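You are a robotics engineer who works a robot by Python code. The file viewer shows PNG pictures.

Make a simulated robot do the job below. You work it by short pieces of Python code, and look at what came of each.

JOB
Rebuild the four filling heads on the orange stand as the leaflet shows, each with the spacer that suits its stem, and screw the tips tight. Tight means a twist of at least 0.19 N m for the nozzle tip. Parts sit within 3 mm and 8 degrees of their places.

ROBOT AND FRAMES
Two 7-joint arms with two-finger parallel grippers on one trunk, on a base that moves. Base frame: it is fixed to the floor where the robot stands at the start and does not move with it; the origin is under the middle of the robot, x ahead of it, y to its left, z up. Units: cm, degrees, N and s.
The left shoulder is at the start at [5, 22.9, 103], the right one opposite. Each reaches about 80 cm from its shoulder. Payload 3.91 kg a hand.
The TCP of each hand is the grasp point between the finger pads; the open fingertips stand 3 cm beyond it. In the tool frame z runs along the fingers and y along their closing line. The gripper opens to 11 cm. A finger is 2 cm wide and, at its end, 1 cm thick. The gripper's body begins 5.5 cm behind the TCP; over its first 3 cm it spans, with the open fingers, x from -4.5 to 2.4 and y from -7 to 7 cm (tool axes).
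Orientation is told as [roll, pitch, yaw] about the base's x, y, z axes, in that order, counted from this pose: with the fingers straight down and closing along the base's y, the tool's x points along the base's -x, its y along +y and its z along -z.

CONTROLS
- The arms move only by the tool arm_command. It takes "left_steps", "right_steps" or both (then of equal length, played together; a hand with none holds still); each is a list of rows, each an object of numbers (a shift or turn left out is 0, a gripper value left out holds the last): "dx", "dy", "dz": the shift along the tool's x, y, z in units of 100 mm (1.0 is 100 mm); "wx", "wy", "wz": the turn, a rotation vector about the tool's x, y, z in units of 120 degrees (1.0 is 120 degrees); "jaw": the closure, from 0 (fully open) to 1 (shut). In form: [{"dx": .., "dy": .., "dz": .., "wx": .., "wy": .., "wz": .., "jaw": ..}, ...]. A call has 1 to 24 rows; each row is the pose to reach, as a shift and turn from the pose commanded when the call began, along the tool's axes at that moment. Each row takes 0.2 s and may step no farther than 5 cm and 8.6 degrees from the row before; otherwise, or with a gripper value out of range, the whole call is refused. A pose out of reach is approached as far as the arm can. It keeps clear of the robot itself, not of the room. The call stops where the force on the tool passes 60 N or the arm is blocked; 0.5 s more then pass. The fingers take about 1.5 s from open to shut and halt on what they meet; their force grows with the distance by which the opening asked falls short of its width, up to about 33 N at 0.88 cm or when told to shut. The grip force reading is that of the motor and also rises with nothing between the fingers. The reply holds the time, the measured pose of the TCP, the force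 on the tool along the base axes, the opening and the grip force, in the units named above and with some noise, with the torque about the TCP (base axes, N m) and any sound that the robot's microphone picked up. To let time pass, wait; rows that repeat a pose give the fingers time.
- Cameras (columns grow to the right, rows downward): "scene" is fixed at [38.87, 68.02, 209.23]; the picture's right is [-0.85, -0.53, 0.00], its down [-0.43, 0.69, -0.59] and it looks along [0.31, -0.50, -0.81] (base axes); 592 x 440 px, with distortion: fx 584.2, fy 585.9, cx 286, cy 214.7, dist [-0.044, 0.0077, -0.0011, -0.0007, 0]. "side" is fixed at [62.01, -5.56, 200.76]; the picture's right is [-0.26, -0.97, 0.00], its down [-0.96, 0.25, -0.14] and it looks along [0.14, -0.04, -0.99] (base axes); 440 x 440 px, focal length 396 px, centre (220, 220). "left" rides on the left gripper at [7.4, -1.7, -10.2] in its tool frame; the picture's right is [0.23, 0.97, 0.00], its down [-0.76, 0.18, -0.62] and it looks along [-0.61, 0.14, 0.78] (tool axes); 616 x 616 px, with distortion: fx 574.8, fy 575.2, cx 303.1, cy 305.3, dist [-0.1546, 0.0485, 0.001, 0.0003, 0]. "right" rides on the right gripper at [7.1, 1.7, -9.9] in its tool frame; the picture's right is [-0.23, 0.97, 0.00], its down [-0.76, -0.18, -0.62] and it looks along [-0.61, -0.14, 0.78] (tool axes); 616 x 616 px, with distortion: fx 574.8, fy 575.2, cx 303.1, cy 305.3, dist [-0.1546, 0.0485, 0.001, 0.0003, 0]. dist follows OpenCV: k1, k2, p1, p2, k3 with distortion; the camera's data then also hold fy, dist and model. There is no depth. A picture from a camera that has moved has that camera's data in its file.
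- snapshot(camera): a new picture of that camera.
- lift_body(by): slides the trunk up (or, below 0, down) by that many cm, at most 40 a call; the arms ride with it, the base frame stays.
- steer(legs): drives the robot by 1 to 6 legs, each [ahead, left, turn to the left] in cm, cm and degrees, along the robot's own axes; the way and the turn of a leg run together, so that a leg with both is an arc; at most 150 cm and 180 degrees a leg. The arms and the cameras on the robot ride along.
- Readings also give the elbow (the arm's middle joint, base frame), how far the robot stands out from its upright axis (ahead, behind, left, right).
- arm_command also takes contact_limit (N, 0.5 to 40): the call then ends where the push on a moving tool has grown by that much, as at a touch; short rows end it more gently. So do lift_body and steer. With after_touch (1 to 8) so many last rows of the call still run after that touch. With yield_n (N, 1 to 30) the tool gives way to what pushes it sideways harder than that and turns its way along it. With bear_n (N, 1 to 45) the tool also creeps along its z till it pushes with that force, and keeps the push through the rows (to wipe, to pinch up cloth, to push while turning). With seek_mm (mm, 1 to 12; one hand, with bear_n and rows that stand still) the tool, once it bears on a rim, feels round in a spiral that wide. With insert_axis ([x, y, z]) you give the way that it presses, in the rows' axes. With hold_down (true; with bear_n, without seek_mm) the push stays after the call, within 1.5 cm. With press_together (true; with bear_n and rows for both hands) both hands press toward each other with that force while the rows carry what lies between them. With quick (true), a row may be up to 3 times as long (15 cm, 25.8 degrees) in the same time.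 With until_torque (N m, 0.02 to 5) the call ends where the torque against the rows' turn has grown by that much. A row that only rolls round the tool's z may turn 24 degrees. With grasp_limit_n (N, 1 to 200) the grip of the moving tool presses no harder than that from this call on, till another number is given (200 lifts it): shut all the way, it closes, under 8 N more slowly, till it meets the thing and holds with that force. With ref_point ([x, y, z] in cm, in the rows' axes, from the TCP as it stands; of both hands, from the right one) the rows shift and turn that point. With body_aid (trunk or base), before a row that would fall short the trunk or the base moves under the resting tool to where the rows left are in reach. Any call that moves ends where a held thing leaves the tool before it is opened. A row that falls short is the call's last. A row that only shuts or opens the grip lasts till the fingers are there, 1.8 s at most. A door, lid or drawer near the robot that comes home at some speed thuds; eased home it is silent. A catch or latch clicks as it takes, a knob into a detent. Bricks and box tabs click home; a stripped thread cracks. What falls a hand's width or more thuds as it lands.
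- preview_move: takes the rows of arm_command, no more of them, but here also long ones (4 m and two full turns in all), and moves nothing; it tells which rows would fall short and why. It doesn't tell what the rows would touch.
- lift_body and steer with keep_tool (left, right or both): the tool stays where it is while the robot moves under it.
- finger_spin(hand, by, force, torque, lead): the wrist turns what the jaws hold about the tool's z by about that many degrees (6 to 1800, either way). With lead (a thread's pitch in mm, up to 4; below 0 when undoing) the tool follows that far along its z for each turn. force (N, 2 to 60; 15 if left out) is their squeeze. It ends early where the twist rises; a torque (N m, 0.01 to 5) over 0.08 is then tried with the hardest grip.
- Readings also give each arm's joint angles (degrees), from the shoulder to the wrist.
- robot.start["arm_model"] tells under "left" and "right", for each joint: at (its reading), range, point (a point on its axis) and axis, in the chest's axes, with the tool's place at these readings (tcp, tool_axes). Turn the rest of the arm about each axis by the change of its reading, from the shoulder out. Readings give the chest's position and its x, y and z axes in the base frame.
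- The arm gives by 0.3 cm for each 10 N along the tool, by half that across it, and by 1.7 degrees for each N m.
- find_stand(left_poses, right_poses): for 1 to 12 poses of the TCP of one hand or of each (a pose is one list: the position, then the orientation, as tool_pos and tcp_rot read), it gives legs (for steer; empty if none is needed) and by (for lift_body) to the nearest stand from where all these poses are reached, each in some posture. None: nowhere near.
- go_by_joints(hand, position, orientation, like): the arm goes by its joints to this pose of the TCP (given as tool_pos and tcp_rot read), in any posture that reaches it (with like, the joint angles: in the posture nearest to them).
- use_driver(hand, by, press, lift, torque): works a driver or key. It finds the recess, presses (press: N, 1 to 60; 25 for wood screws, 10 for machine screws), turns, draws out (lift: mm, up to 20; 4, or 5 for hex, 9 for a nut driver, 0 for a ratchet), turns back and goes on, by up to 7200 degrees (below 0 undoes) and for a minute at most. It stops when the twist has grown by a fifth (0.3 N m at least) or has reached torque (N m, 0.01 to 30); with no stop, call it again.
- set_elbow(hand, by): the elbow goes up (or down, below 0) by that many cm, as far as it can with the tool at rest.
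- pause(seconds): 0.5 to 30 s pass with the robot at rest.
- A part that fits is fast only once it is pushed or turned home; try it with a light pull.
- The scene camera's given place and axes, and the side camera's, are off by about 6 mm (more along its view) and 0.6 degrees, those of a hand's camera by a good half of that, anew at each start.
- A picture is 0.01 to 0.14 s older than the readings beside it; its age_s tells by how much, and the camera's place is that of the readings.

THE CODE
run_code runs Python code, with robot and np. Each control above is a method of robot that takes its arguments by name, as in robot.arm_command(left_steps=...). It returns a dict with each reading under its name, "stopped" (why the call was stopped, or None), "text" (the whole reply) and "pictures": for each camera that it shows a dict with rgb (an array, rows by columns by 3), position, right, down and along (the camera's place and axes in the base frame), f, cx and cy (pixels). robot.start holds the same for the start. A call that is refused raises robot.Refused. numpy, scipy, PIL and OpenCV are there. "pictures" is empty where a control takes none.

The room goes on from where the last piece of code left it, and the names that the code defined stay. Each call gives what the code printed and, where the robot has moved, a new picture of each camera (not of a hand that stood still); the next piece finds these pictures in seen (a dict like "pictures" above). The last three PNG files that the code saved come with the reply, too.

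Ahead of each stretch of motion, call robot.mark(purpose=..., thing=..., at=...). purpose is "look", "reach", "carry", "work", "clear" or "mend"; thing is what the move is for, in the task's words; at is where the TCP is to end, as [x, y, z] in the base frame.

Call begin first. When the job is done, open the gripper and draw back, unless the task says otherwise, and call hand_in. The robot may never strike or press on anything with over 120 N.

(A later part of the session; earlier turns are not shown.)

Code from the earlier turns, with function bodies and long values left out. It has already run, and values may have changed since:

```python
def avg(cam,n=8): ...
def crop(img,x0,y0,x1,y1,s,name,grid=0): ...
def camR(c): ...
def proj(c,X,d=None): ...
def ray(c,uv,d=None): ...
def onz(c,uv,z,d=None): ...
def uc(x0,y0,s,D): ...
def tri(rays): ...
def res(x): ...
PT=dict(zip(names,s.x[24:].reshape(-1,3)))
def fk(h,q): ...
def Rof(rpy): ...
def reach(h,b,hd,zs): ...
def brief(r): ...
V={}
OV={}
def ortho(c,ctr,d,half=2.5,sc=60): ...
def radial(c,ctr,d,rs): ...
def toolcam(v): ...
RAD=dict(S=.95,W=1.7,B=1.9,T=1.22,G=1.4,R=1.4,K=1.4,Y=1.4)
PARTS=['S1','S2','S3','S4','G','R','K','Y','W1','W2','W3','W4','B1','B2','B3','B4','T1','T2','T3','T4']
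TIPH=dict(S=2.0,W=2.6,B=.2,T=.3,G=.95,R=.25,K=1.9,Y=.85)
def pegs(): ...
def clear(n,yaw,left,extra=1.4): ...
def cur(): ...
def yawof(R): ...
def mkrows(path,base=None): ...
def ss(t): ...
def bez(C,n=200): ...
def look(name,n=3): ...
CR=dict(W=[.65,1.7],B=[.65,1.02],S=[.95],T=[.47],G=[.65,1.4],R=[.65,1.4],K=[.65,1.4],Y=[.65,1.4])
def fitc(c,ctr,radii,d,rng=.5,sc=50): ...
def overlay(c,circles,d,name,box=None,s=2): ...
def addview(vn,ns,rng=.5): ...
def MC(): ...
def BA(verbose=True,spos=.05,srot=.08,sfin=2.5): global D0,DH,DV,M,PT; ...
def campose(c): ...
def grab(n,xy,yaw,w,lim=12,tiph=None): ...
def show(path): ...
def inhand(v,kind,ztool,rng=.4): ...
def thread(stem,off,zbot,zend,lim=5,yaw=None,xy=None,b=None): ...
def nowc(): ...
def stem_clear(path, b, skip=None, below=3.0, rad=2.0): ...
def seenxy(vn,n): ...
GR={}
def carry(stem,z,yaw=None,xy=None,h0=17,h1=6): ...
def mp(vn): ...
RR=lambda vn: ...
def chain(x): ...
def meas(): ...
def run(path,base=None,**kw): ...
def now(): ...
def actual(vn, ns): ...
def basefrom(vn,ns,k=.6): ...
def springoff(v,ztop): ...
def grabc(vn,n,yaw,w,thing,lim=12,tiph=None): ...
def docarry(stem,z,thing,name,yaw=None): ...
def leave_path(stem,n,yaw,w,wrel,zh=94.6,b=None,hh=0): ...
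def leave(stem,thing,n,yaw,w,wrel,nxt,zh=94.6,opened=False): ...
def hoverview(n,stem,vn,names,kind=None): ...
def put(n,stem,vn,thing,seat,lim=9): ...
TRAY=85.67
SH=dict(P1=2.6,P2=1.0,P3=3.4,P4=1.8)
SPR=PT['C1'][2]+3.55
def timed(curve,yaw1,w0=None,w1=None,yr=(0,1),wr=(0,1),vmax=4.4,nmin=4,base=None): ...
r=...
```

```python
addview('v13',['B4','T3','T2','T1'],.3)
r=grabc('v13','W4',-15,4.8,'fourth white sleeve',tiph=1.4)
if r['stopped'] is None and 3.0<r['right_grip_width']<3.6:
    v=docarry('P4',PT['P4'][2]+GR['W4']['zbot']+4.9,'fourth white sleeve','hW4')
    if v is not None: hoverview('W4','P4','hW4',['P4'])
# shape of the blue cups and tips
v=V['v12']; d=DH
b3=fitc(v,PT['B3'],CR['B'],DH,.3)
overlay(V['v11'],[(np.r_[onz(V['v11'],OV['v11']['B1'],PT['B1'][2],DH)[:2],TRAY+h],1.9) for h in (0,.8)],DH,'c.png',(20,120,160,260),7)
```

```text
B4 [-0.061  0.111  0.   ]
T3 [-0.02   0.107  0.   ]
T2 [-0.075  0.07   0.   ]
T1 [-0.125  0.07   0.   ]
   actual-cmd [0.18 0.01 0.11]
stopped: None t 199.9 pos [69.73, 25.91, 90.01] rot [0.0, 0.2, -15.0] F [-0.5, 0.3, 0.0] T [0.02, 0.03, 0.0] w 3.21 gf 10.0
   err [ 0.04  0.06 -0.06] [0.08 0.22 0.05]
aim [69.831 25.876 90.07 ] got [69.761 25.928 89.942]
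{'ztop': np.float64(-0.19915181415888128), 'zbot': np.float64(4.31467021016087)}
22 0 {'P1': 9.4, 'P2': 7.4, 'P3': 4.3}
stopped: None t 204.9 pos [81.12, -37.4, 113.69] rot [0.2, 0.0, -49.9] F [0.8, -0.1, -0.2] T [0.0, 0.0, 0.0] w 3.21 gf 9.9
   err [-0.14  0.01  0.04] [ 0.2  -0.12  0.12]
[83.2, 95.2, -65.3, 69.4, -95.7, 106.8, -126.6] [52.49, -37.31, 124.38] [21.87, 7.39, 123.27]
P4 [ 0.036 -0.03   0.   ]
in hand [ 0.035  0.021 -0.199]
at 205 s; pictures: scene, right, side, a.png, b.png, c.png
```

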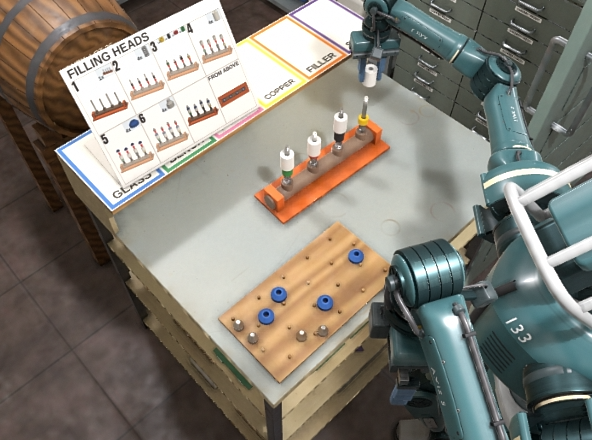

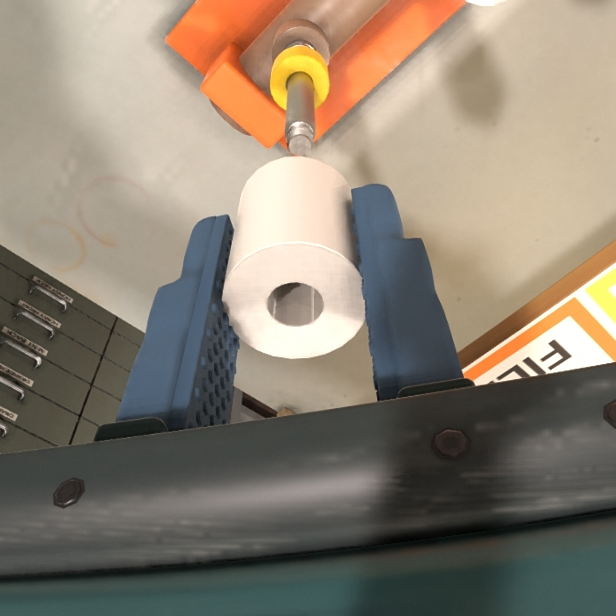

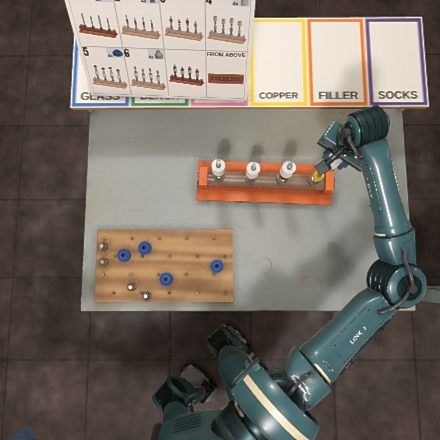

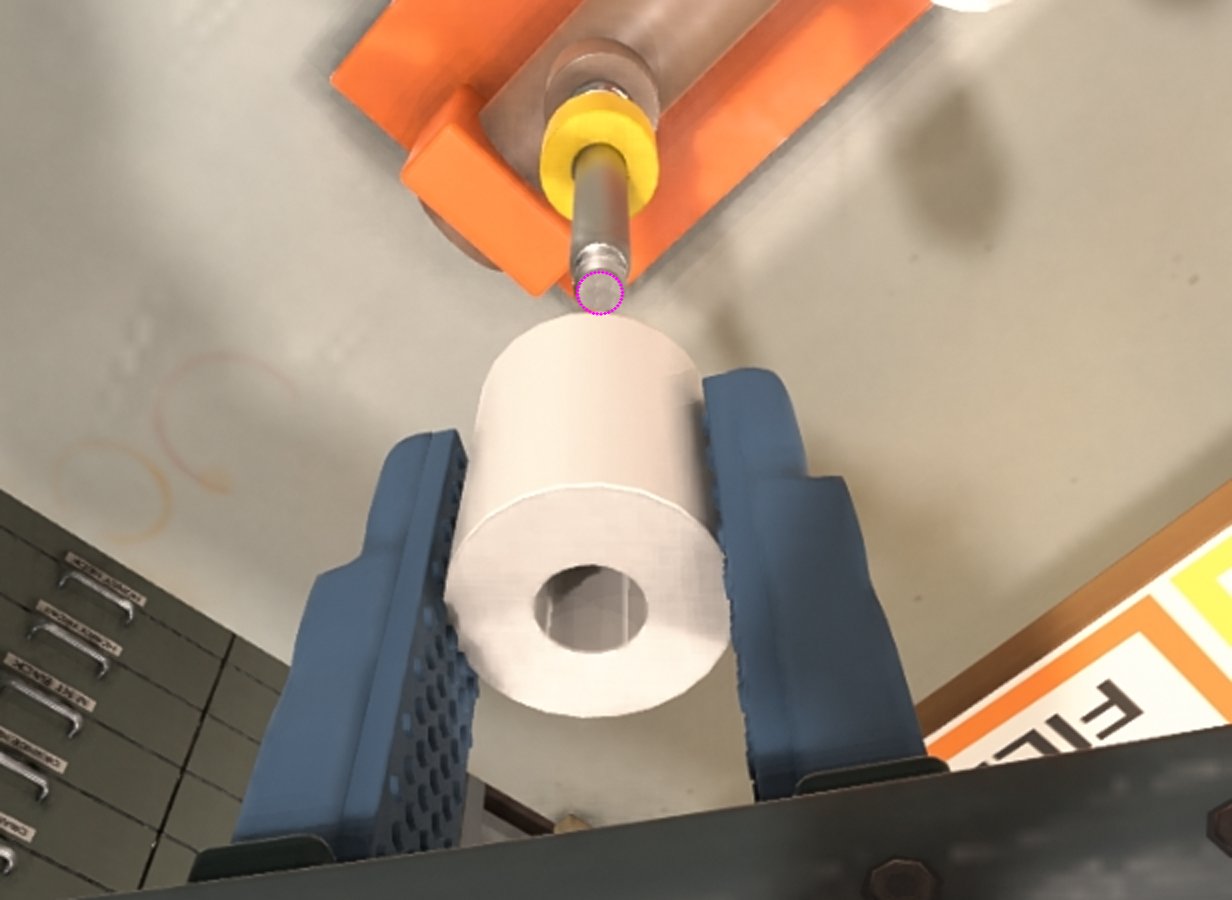

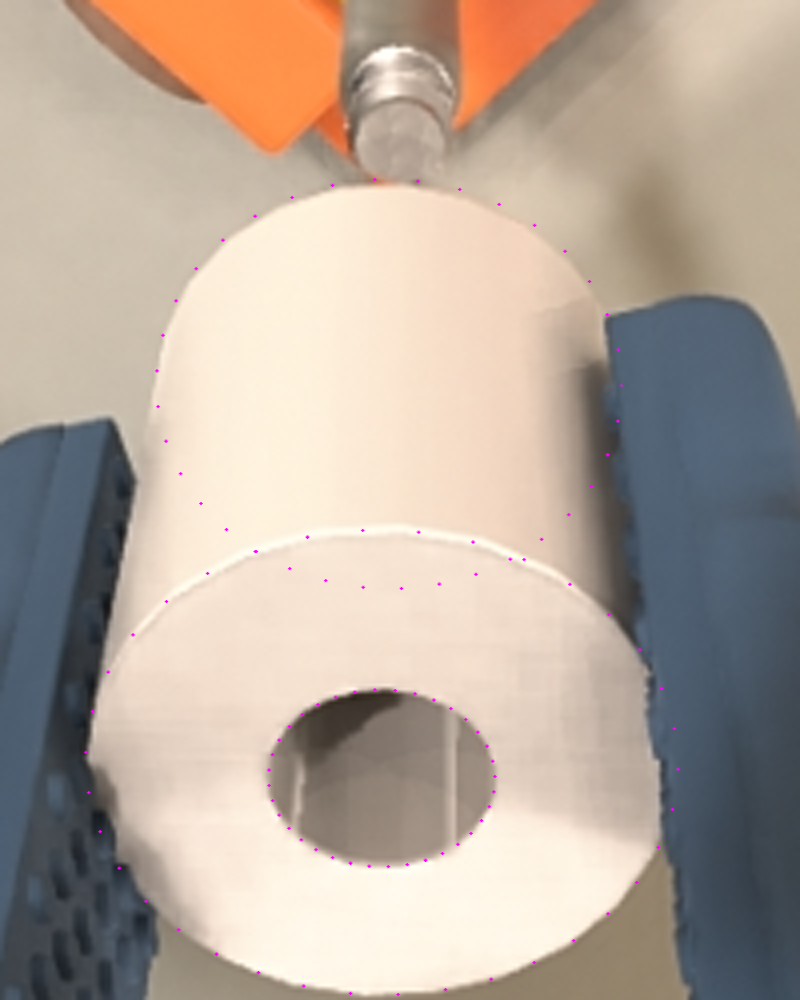

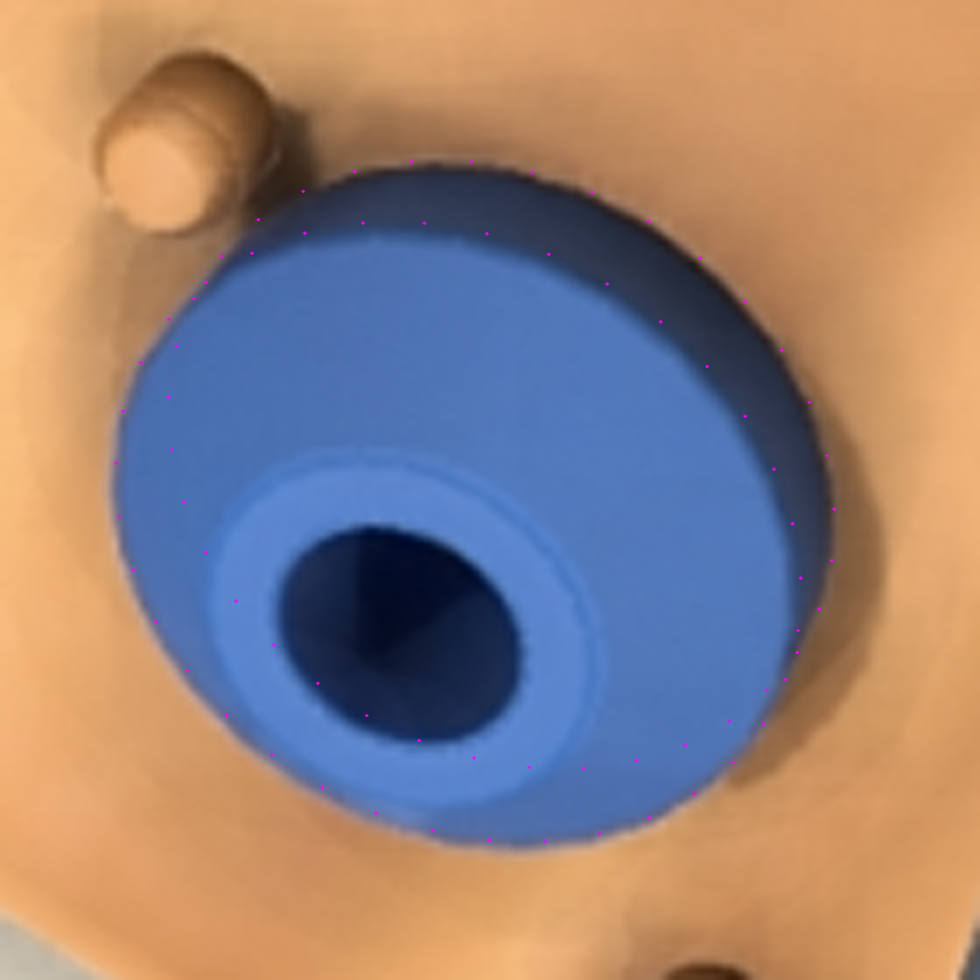

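```python
r=put('W4','P4','hW4','fourth white sleeve',SPR+SH['P4'])
TIPH.update(B=.2,T=.25); left=PARTS[12:]; ys=np.arange(-90,90,10); print('  ',' '.join('%4d'%y for y in ys))
for n in left[:4]: print(n,' '.join('%4.1f'%clear(n,y,left,1.2)[0] for y in ys))
for n in left[4:]: print(n,' '.join('%4.1f'%clear(n,y,left[4:],1.2)[0] for y in ys))
if r['stopped'] is None:
    r=leave('P4','fourth white sleeve','B1',-38,5.0,4.8,'first blue cup',zh=93.0)
    v=look('v14'); c1=addview('v14',['B1'],.35)
    overlay(v,c1+[(np.r_[c1[0][0][:2],TRAY],1.89)],DH,'a.png',(0,0,616,450),2)
```

```text
actual-cmd [-0.11  0.02  0.03]
target [ 81.304 -37.444] rows 15
stopped: None t 210.4 pos [81.38, -37.45, 101.61] rot [0.2, 0.0, -49.9] F [-0.4, 0.2, -0.7] T [-0.03, 0.01, -0.01] w 3.21 gf 9.3
   err [ 0.03  0.03 -0.07] [ 0.15 -0.14  0.12]
zend 101.73993925380334
    -90  -80  -70  -60  -50  -40  -30  -20  -10    0   10   20   30   40   50   60   70   80
B1  0.1  0.4  0.8  1.1  1.5  1.9  1.9  1.6  1.2  0.8  0.3 -0.2 -0.3 -0.3 -0.3 -0.3 -0.3 -0.3
B2 -0.1  0.3  0.6  0.9  1.0  0.9  0.9  0.9  0.8  0.9  0.6  0.3 -0.1 -0.3 -0.3 -0.3 -0.3 -0.3
B3  0.1  0.0 -0.3 -0.3 -0.3 -0.3 -0.3 -0.2  0.2  0.6  0.9  1.3  1.7  1.7  1.2  0.6  0.0  0.1
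B4  1.9  1.6  1.2  0.8  0.5  0.1 -0.3 -0.3 -0.3 -0.3 -0.3  0.0  0.4  0.7  1.1  1.5  1.4  1.6
T1 -0.3 -0.2  0.2  0.5  0.7  0.9  1.2  1.5  1.2  1.0  0.7  0.5  0.2 -0.1 -0.3 -0.3 -0.3 -0.3
T2  0.3  0.3  0.5  0.8  1.3  1.4  1.0  0.6  0.2  0.2  0.3  0.3  0.2  0.3  0.3  0.3  0.4  0.4
T3  0.4  0.3 -0.0 -0.1  0.0  0.0 -0.1  0.1  0.5  0.9  1.3  1.6  1.5  1.1  0.6  0.3  0.4  0.5
T4  0.1 -0.2 -0.3 -0.3 -0.3 -0.3 -0.3 -0.3 -0.3 -0.1  0.1  0.4  0.6  0.9  1.1  0.9  0.6  0.3
stopped: None t 210.9 pos [81.37, -37.46, 101.61] rot [0.2, 0.0, -49.9] F [-0.2, -0.2, -0.2] T [0.01, -0.03, 0.02] w 4.86 gf 0.1
   err [ 0.02  0.01 -0.06] [ 0.13 -0.12  0.1 ]
16 1.5 {'P1': 14.0, 'P2': 7.8, 'P3': 2.4}
stopped: None t 214.5 pos [64.98, -4.5, 92.86] rot [0.0, -0.2, -38.1] F [-0.4, 0.5, -1.1] T [-0.01, -0.03, 0.0] w 4.94 gf 0.0
   err [-0.04 -0.1  -0.13] [-0.13 -0.16 -0.1 ]
[62.0, 79.5, -86.0, 127.9, -109.1, 74.9, -61.1] [58.33, -32.73, 120.47] [21.87, 7.43, 123.85]
B1 [-0.093 -0.148  0.   ]
at 215 s; pictures: scene, right, side, c.png, a.png
```

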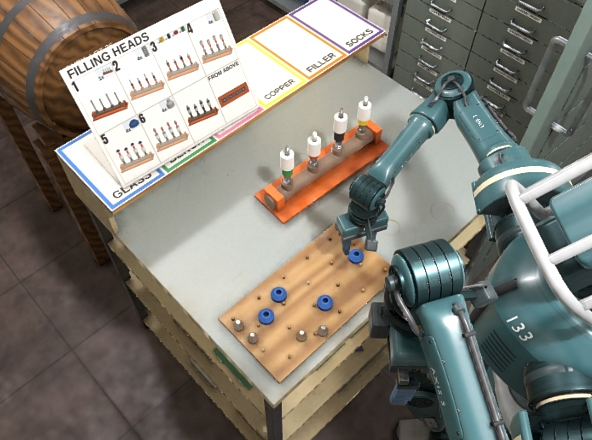

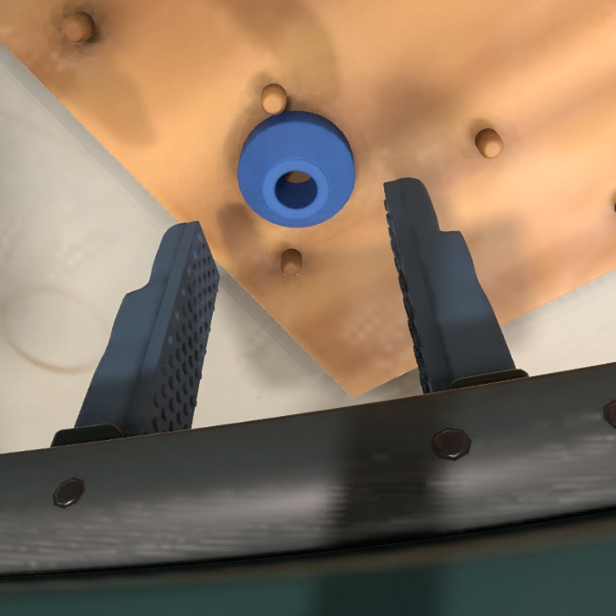

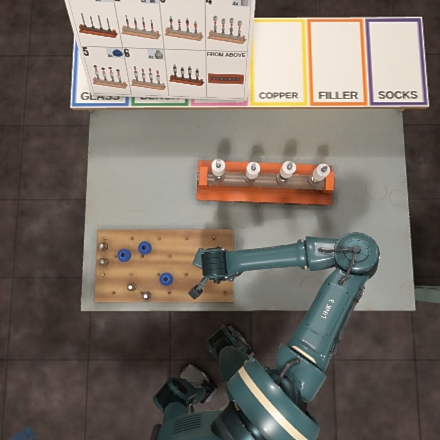

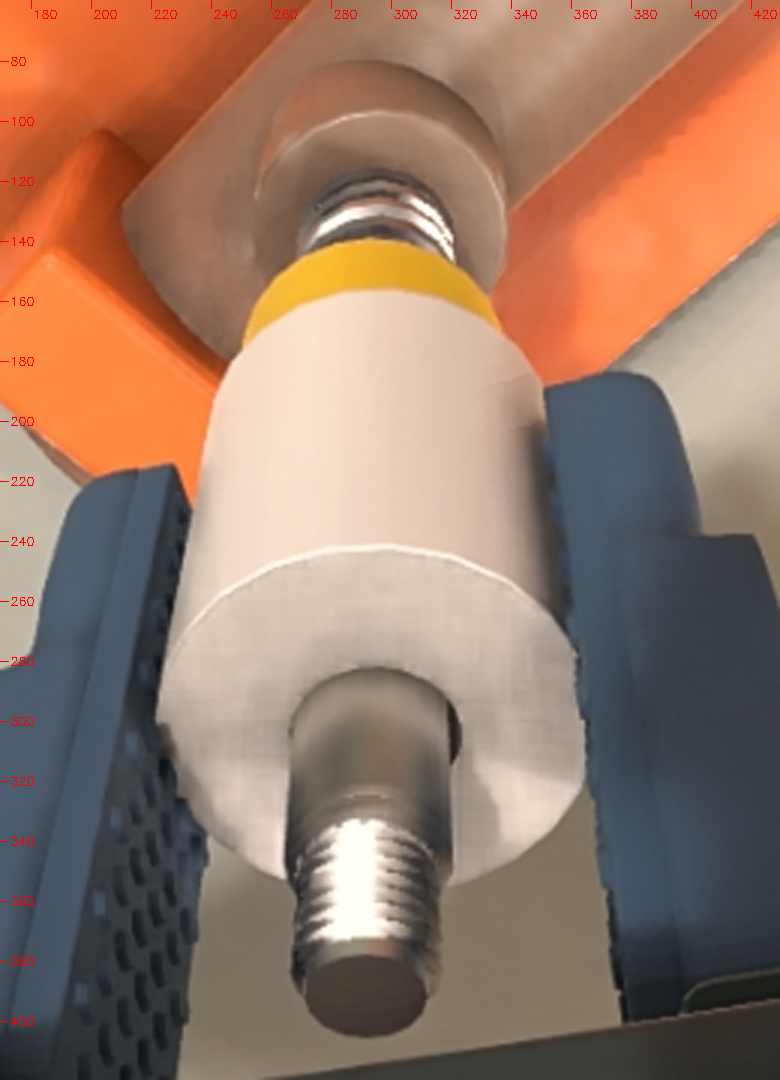

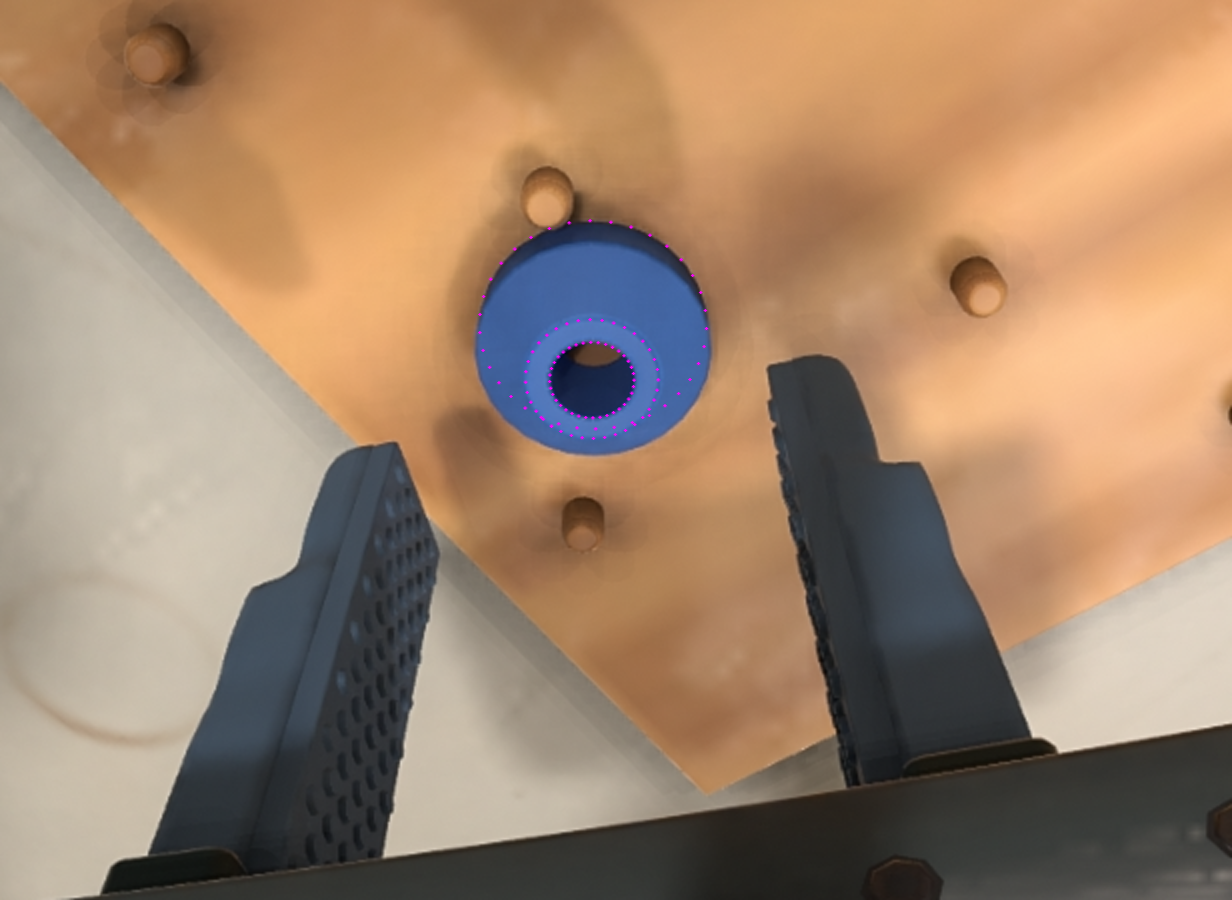

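```python
RAD['B']=1.89
r=grabc('v14','B1',-38,5.0,'first blue cup',tiph=.2)
if r['stopped'] is None and 3.4<r['right_grip_width']<4.0:
    v=docarry('P1',PT['P1'][2]+GR['B1']['zbot']+4.9,'first blue cup','hB1')
    if v is not None: hoverview('B1','P1','hB1',['P1','P2'])
```

```text
actual-cmd [ 0.07 -0.03 -0.12]
stopped: None t 217.3 pos [65.13, -4.51, 88.96] rot [0.0, -0.1, -38.1] F [0.5, -0.7, 0.0] T [-0.03, -0.01, -0.01] w 3.53 gf 9.9
   err [ 0.11 -0.03  0.01] [-0.09 -0.11 -0.06]
aim [65.03  -4.485 88.87 ] got [65.104 -4.498 88.946]
{'ztop': np.float64(1.4342050063597185), 'zbot': np.float64(3.2506685082215796)}
14 0 {'P2': 5.8, 'P3': 14.8, 'P4': 23.7}
stopped: None t 220.5 pos [89.53, -11.73, 113.68] rot [-0.2, 0.1, -49.9] F [-0.4, 0.8, -0.7] T [-0.02, 0.01, 0.0] w 3.53 gf 9.6
   err [ 0.15 -0.07  0.12] [-0.04  0.19  0.09]
[91.2, 64.3, -73.6, 68.2, -96.1, 106.5, -97.0] [64.19, -25.68, 124.4] [21.79, 7.52, 123.47]
P1 [0.002 0.027 0.   ]
P2 [0.038 0.13  0.   ]
in hand [0.079 0.026 1.434]
at 221 s; pictures: scene, right, side, a.png, b.png
```

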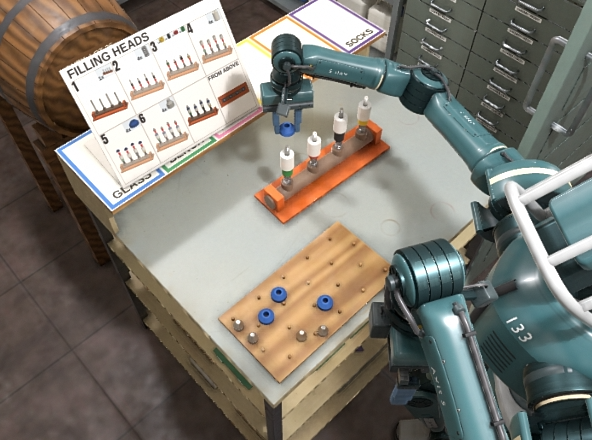

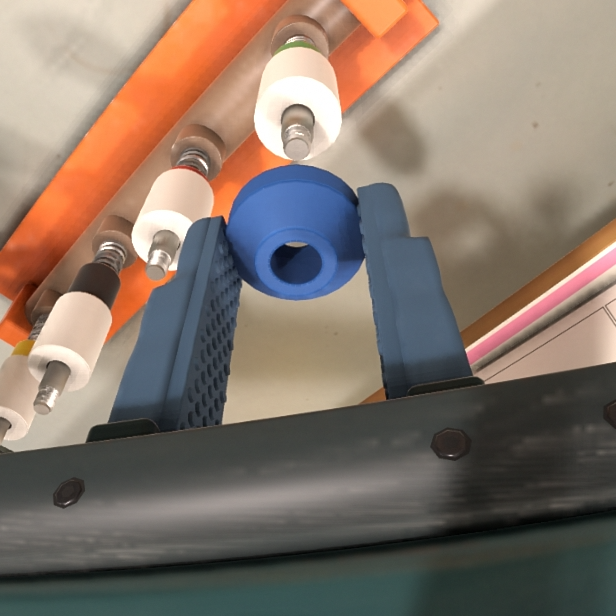

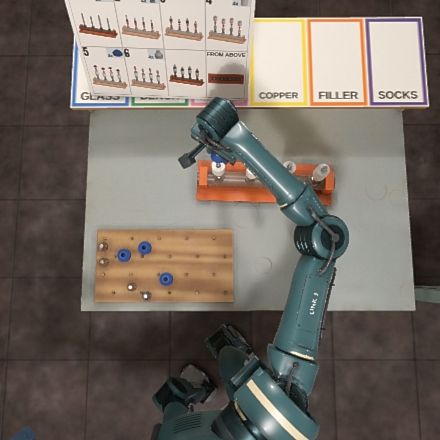

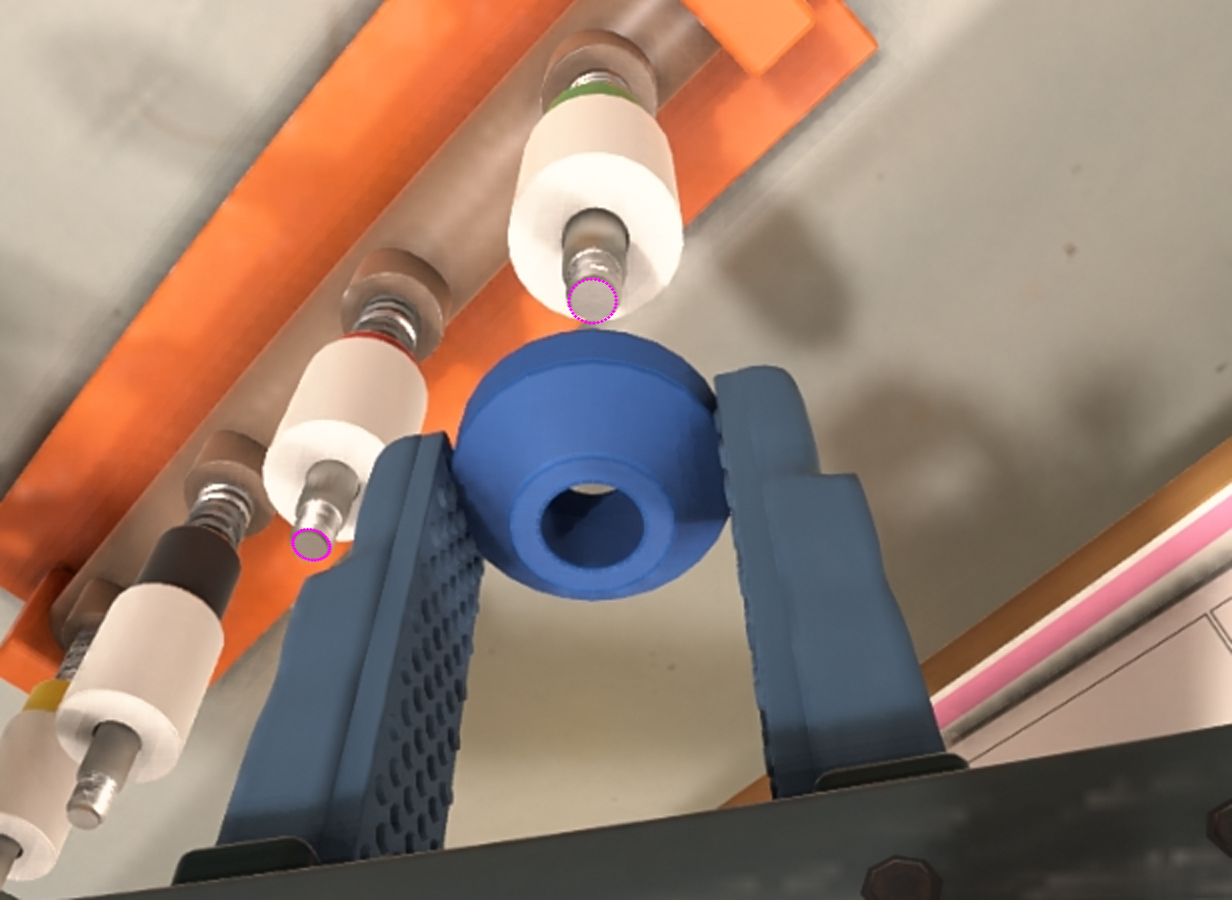

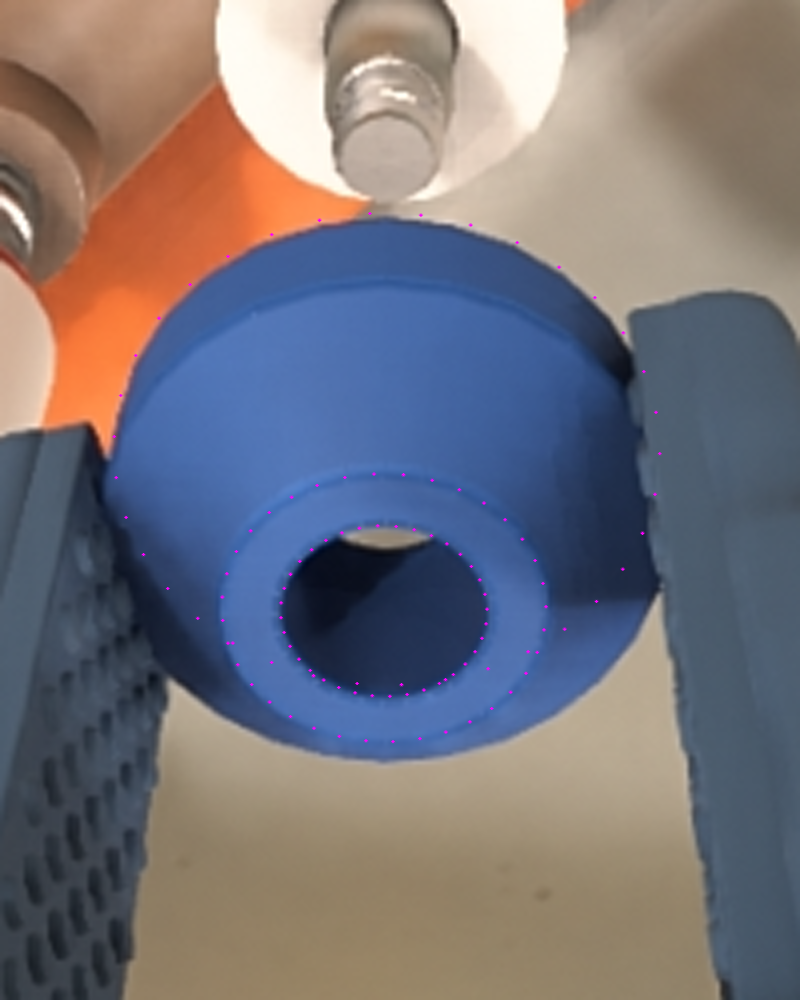

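```python
SPR=95.45
del OV['hB1']['P2']
r=put('B1','P1','hB1','first blue cup',SPR+SH['P1']+4.5)
if r['stopped'] is None:
    r=leave('P1','first blue cup','B2',-42,4.9,4.9,'second blue cup',zh=93.0)
    v=look('v15'); c1=addview('v15',['B2'],.35)
    overlay(v,c1+[(np.r_[c1[0][0][:2],TRAY],1.89)],DH,'a.png',(0,0,616,450),2)
```

```text
actual-cmd [ 0.12 -0.09  0.11]
target [ 89.419 -11.779] rows 11
stopped: None t 224.2 pos [89.28, -11.73, 105.94] rot [0.1, -0.1, -50.0] F [1.3, -0.6, 0.8] T [0.01, -0.02, 0.01] w 3.48 gf 10.0
   err [-0.08 -0.01  0.14] [-0.01 -0.13 -0.  ]
zend 105.90066850822157
stopped: None t 224.9 pos [89.2, -11.64, 105.91] rot [0.1, -0.1, -50.0] F [-0.6, -0.5, -0.4] T [0.02, -0.02, 0.01] w 4.86 gf 0.0
   err [-0.13  0.05  0.03] [-0.02 -0.12  0.03]
14 0 {'P2': 4.4, 'P3': 13.4, 'P4': 22.4}
stopped: None t 228.1 pos [75.53, 14.5, 93.02] rot [0.0, -0.2, -42.3] F [-0.3, 0.7, 0.3] T [0.0, -0.01, 0.0] w 4.86 gf 0.1
   err [0.04 0.07 0.02] [-0.17 -0.2  -0.26]
[69.9, 40.3, -81.9, 88.3, -105.3, 84.7, -60.1] [67.45, -14.33, 115.15] [21.82, 7.43, 123.69]
B2 [ 0.082 -0.018  0.   ]
at 228 s; pictures: scene, right, side, c.png, a.png
```

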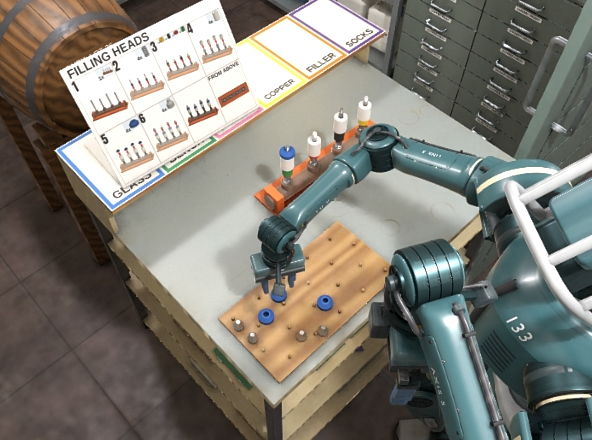

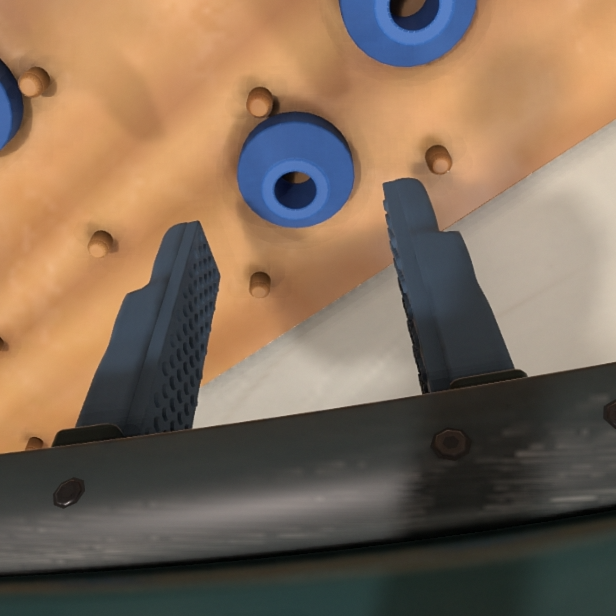

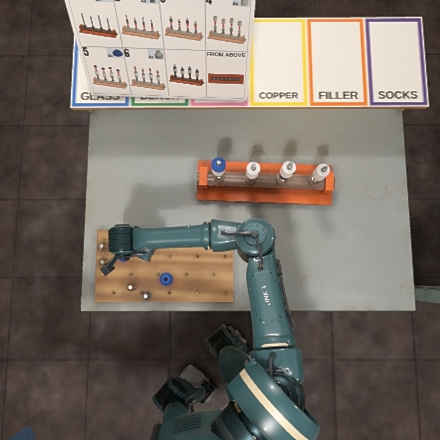

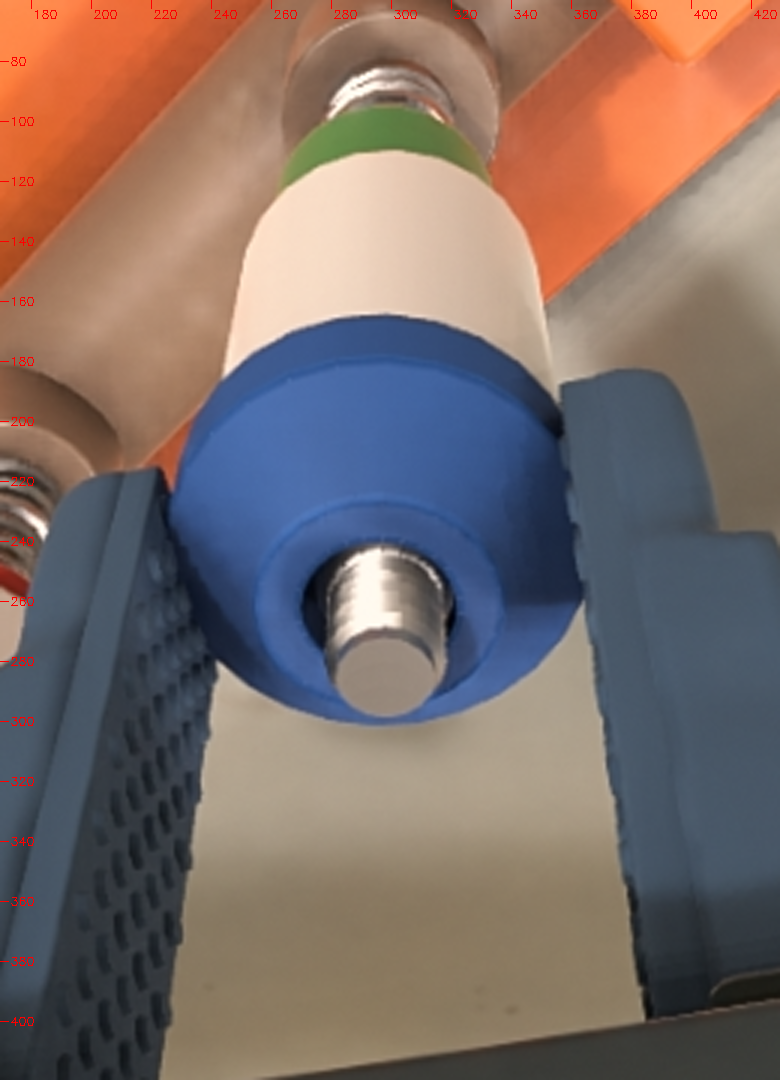

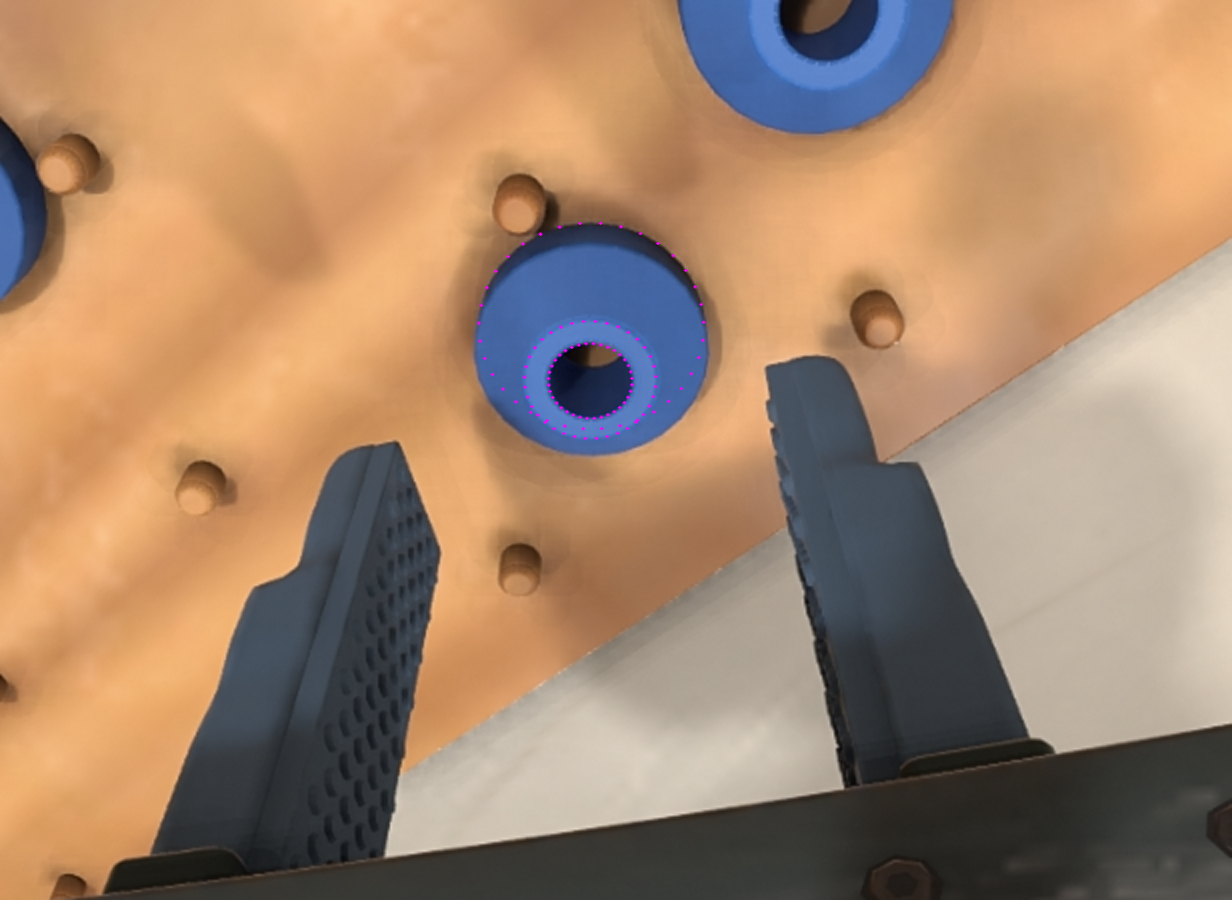

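```python
r=grabc('v15','B2',-42,4.9,'second blue cup',tiph=.2)
if r['stopped'] is None and 3.35<r['right_grip_width']<4.0:
    v=docarry('P2',PT['P2'][2]+GR['B2']['zbot']+4.9,'second blue cup','hB2')
    if v is not None: hoverview('B2','P2','hB2',['P2'])
```

```text
actual-cmd [0.02 0.05 0.02]
stopped: None t 230.8 pos [75.43, 14.37, 88.77] rot [0.1, 0.2, -42.1] F [0.3, 0.1, -0.4] T [0.03, 0.0, 0.01] w 3.52 gf 9.5
   err [-0.07 -0.   -0.08] [ 0.24  0.04 -0.15]
aim [75.556 14.404 88.87 ] got [75.475 14.366 88.78 ]
{'ztop': np.float64(1.3244339339443059), 'zbot': np.float64(3.1399649553150937)}
16 0 {'P1': 4.3, 'P3': 5.8, 'P4': 14.8}
stopped: None t 234.4 pos [86.71, -20.29, 111.66] rot [-0.1, 0.2, -49.7] F [0.6, 0.2, -0.7] T [-0.01, 0.0, 0.04] w 3.52 gf 9.8
   err [-0.03 -0.1  -0.15] [0.05 0.14 0.3 ]
[84.5, 78.1, -70.0, 75.7, -94.7, 103.9, -103.5] [59.81, -31.58, 123.42] [21.9, 7.39, 123.84]
P2 [-0.076 -0.07   0.   ]
in hand [0.05  0.018 1.324]
at 234 s; pictures: scene, right, side, a.png, b.png
```

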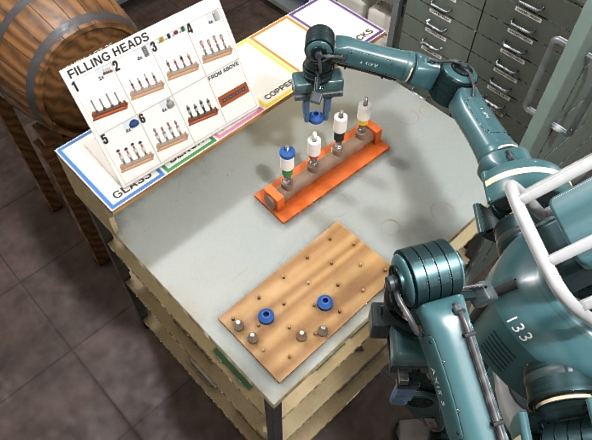

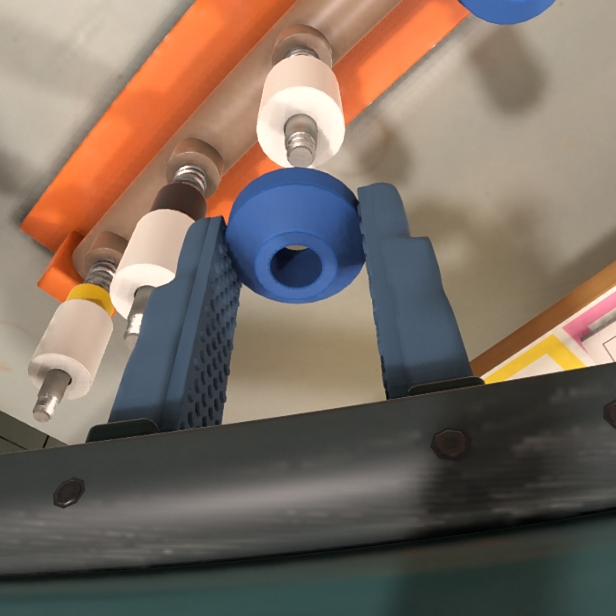

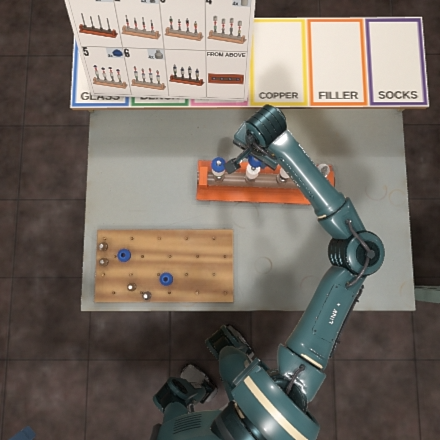

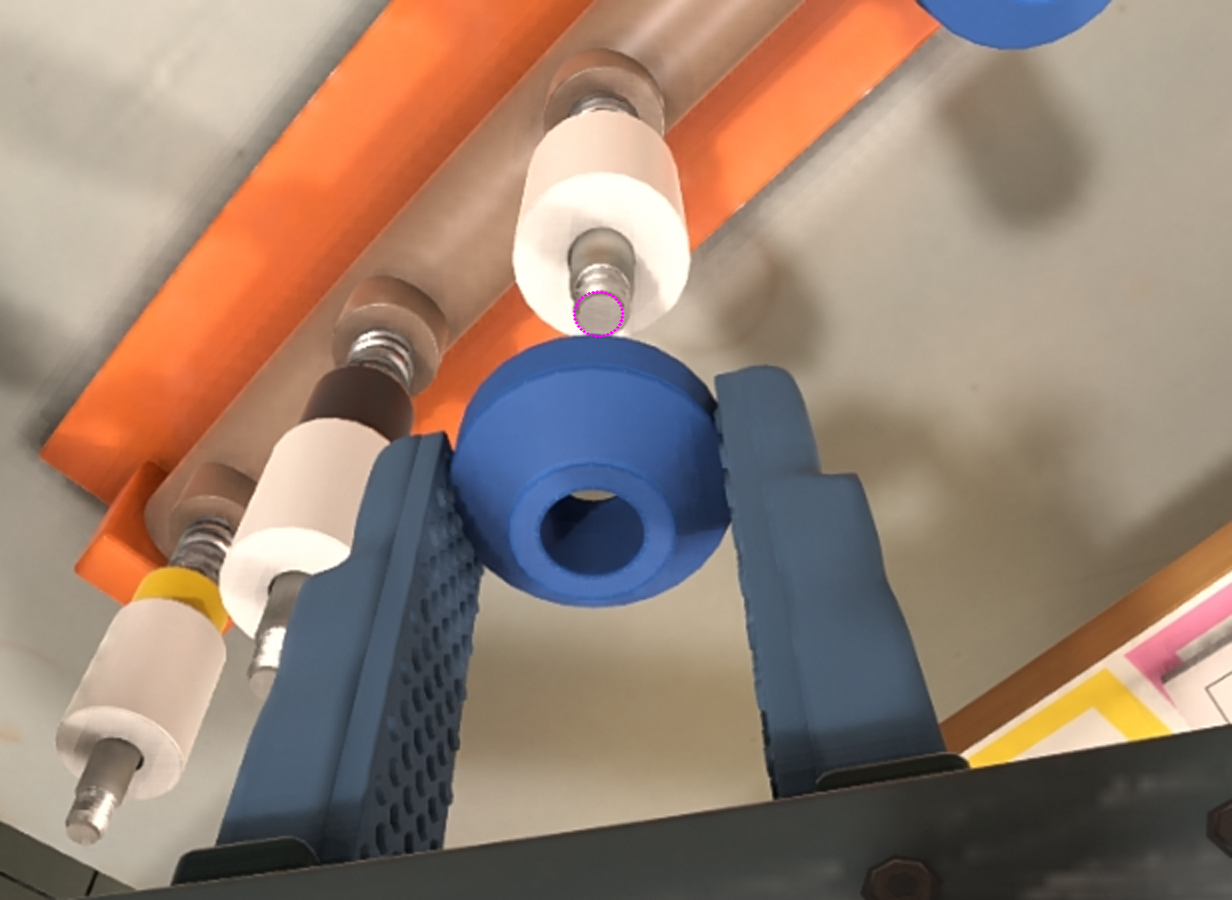

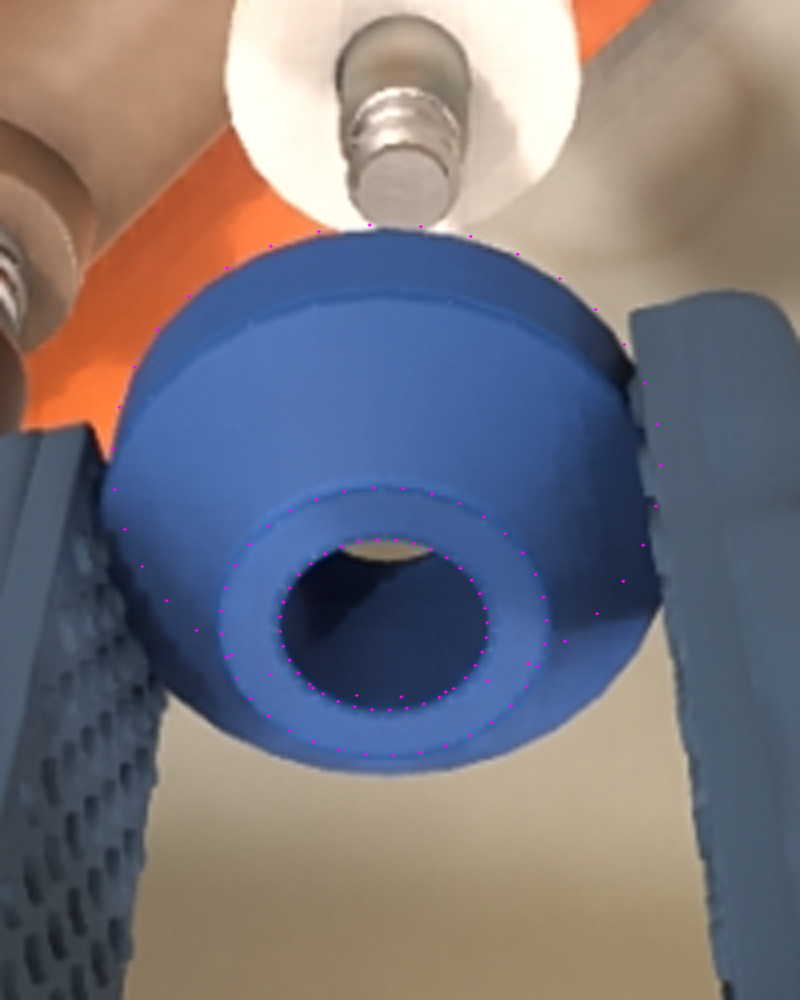

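```python
OV['hB2']['P2']=OV['hB2']['P2']+np.array([.6,.3])
r=put('B2','P2','hB2','second blue cup',SPR+SH['P2']+4.5)
if r['stopped'] is None:
    r=leave('P2','second blue cup','B3',28,5.0,4.9,'third blue cup',zh=93.0)
    v=look('v16'); c1=addview('v16',['B3'],.35)
    overlay(v,c1+[(np.r_[c1[0][0][:2],TRAY],1.89)],DH,'a.png',(0,0,616,450),2)
```

```text
actual-cmd [-0.02 -0.08 -0.13]
target [ 86.711 -20.318] rows 11
stopped: None t 238.1 pos [86.78, -20.28, 104.25] rot [-0.1, 0.1, -50.4] F [0.2, 1.0, 0.1] T [0.01, 0.0, 0.01] w 3.52 gf 9.4
   err [-0.01  0.   -0.07] [ 0.02  0.11 -0.32]
zend 104.18996495531509
stopped: None t 238.7 pos [86.77, -20.28, 104.25] rot [-0.1, 0.1, -50.4] F [-0.1, 0.3, 0.0] T [-0.03, 0.01, 0.01] w 4.93 gf 0.2
   err [-0.02  0.   -0.06] [ 0.02  0.09 -0.29]
16 0 {'P1': 2.5, 'P3': 4.4, 'P4': 13.4}
stopped: None t 242.3 pos [65.37, 10.58, 92.9] rot [0.2, 0.3, 27.9] F [0.0, -0.4, 0.4] T [0.0, 0.01, -0.03] w 4.93 gf 0.0
   err [ 0.19  0.04 -0.1 ] [-0.01  0.37 -0.05]
[68.9, 50.0, -86.7, 114.5, -107.4, 83.9, -112.9] [66.24, -19.35, 115.52] [21.9, 7.49, 123.28]
B3 [-0.002  0.02   0.   ]
at 242 s; pictures: scene, right, side, c.png, a.png
```

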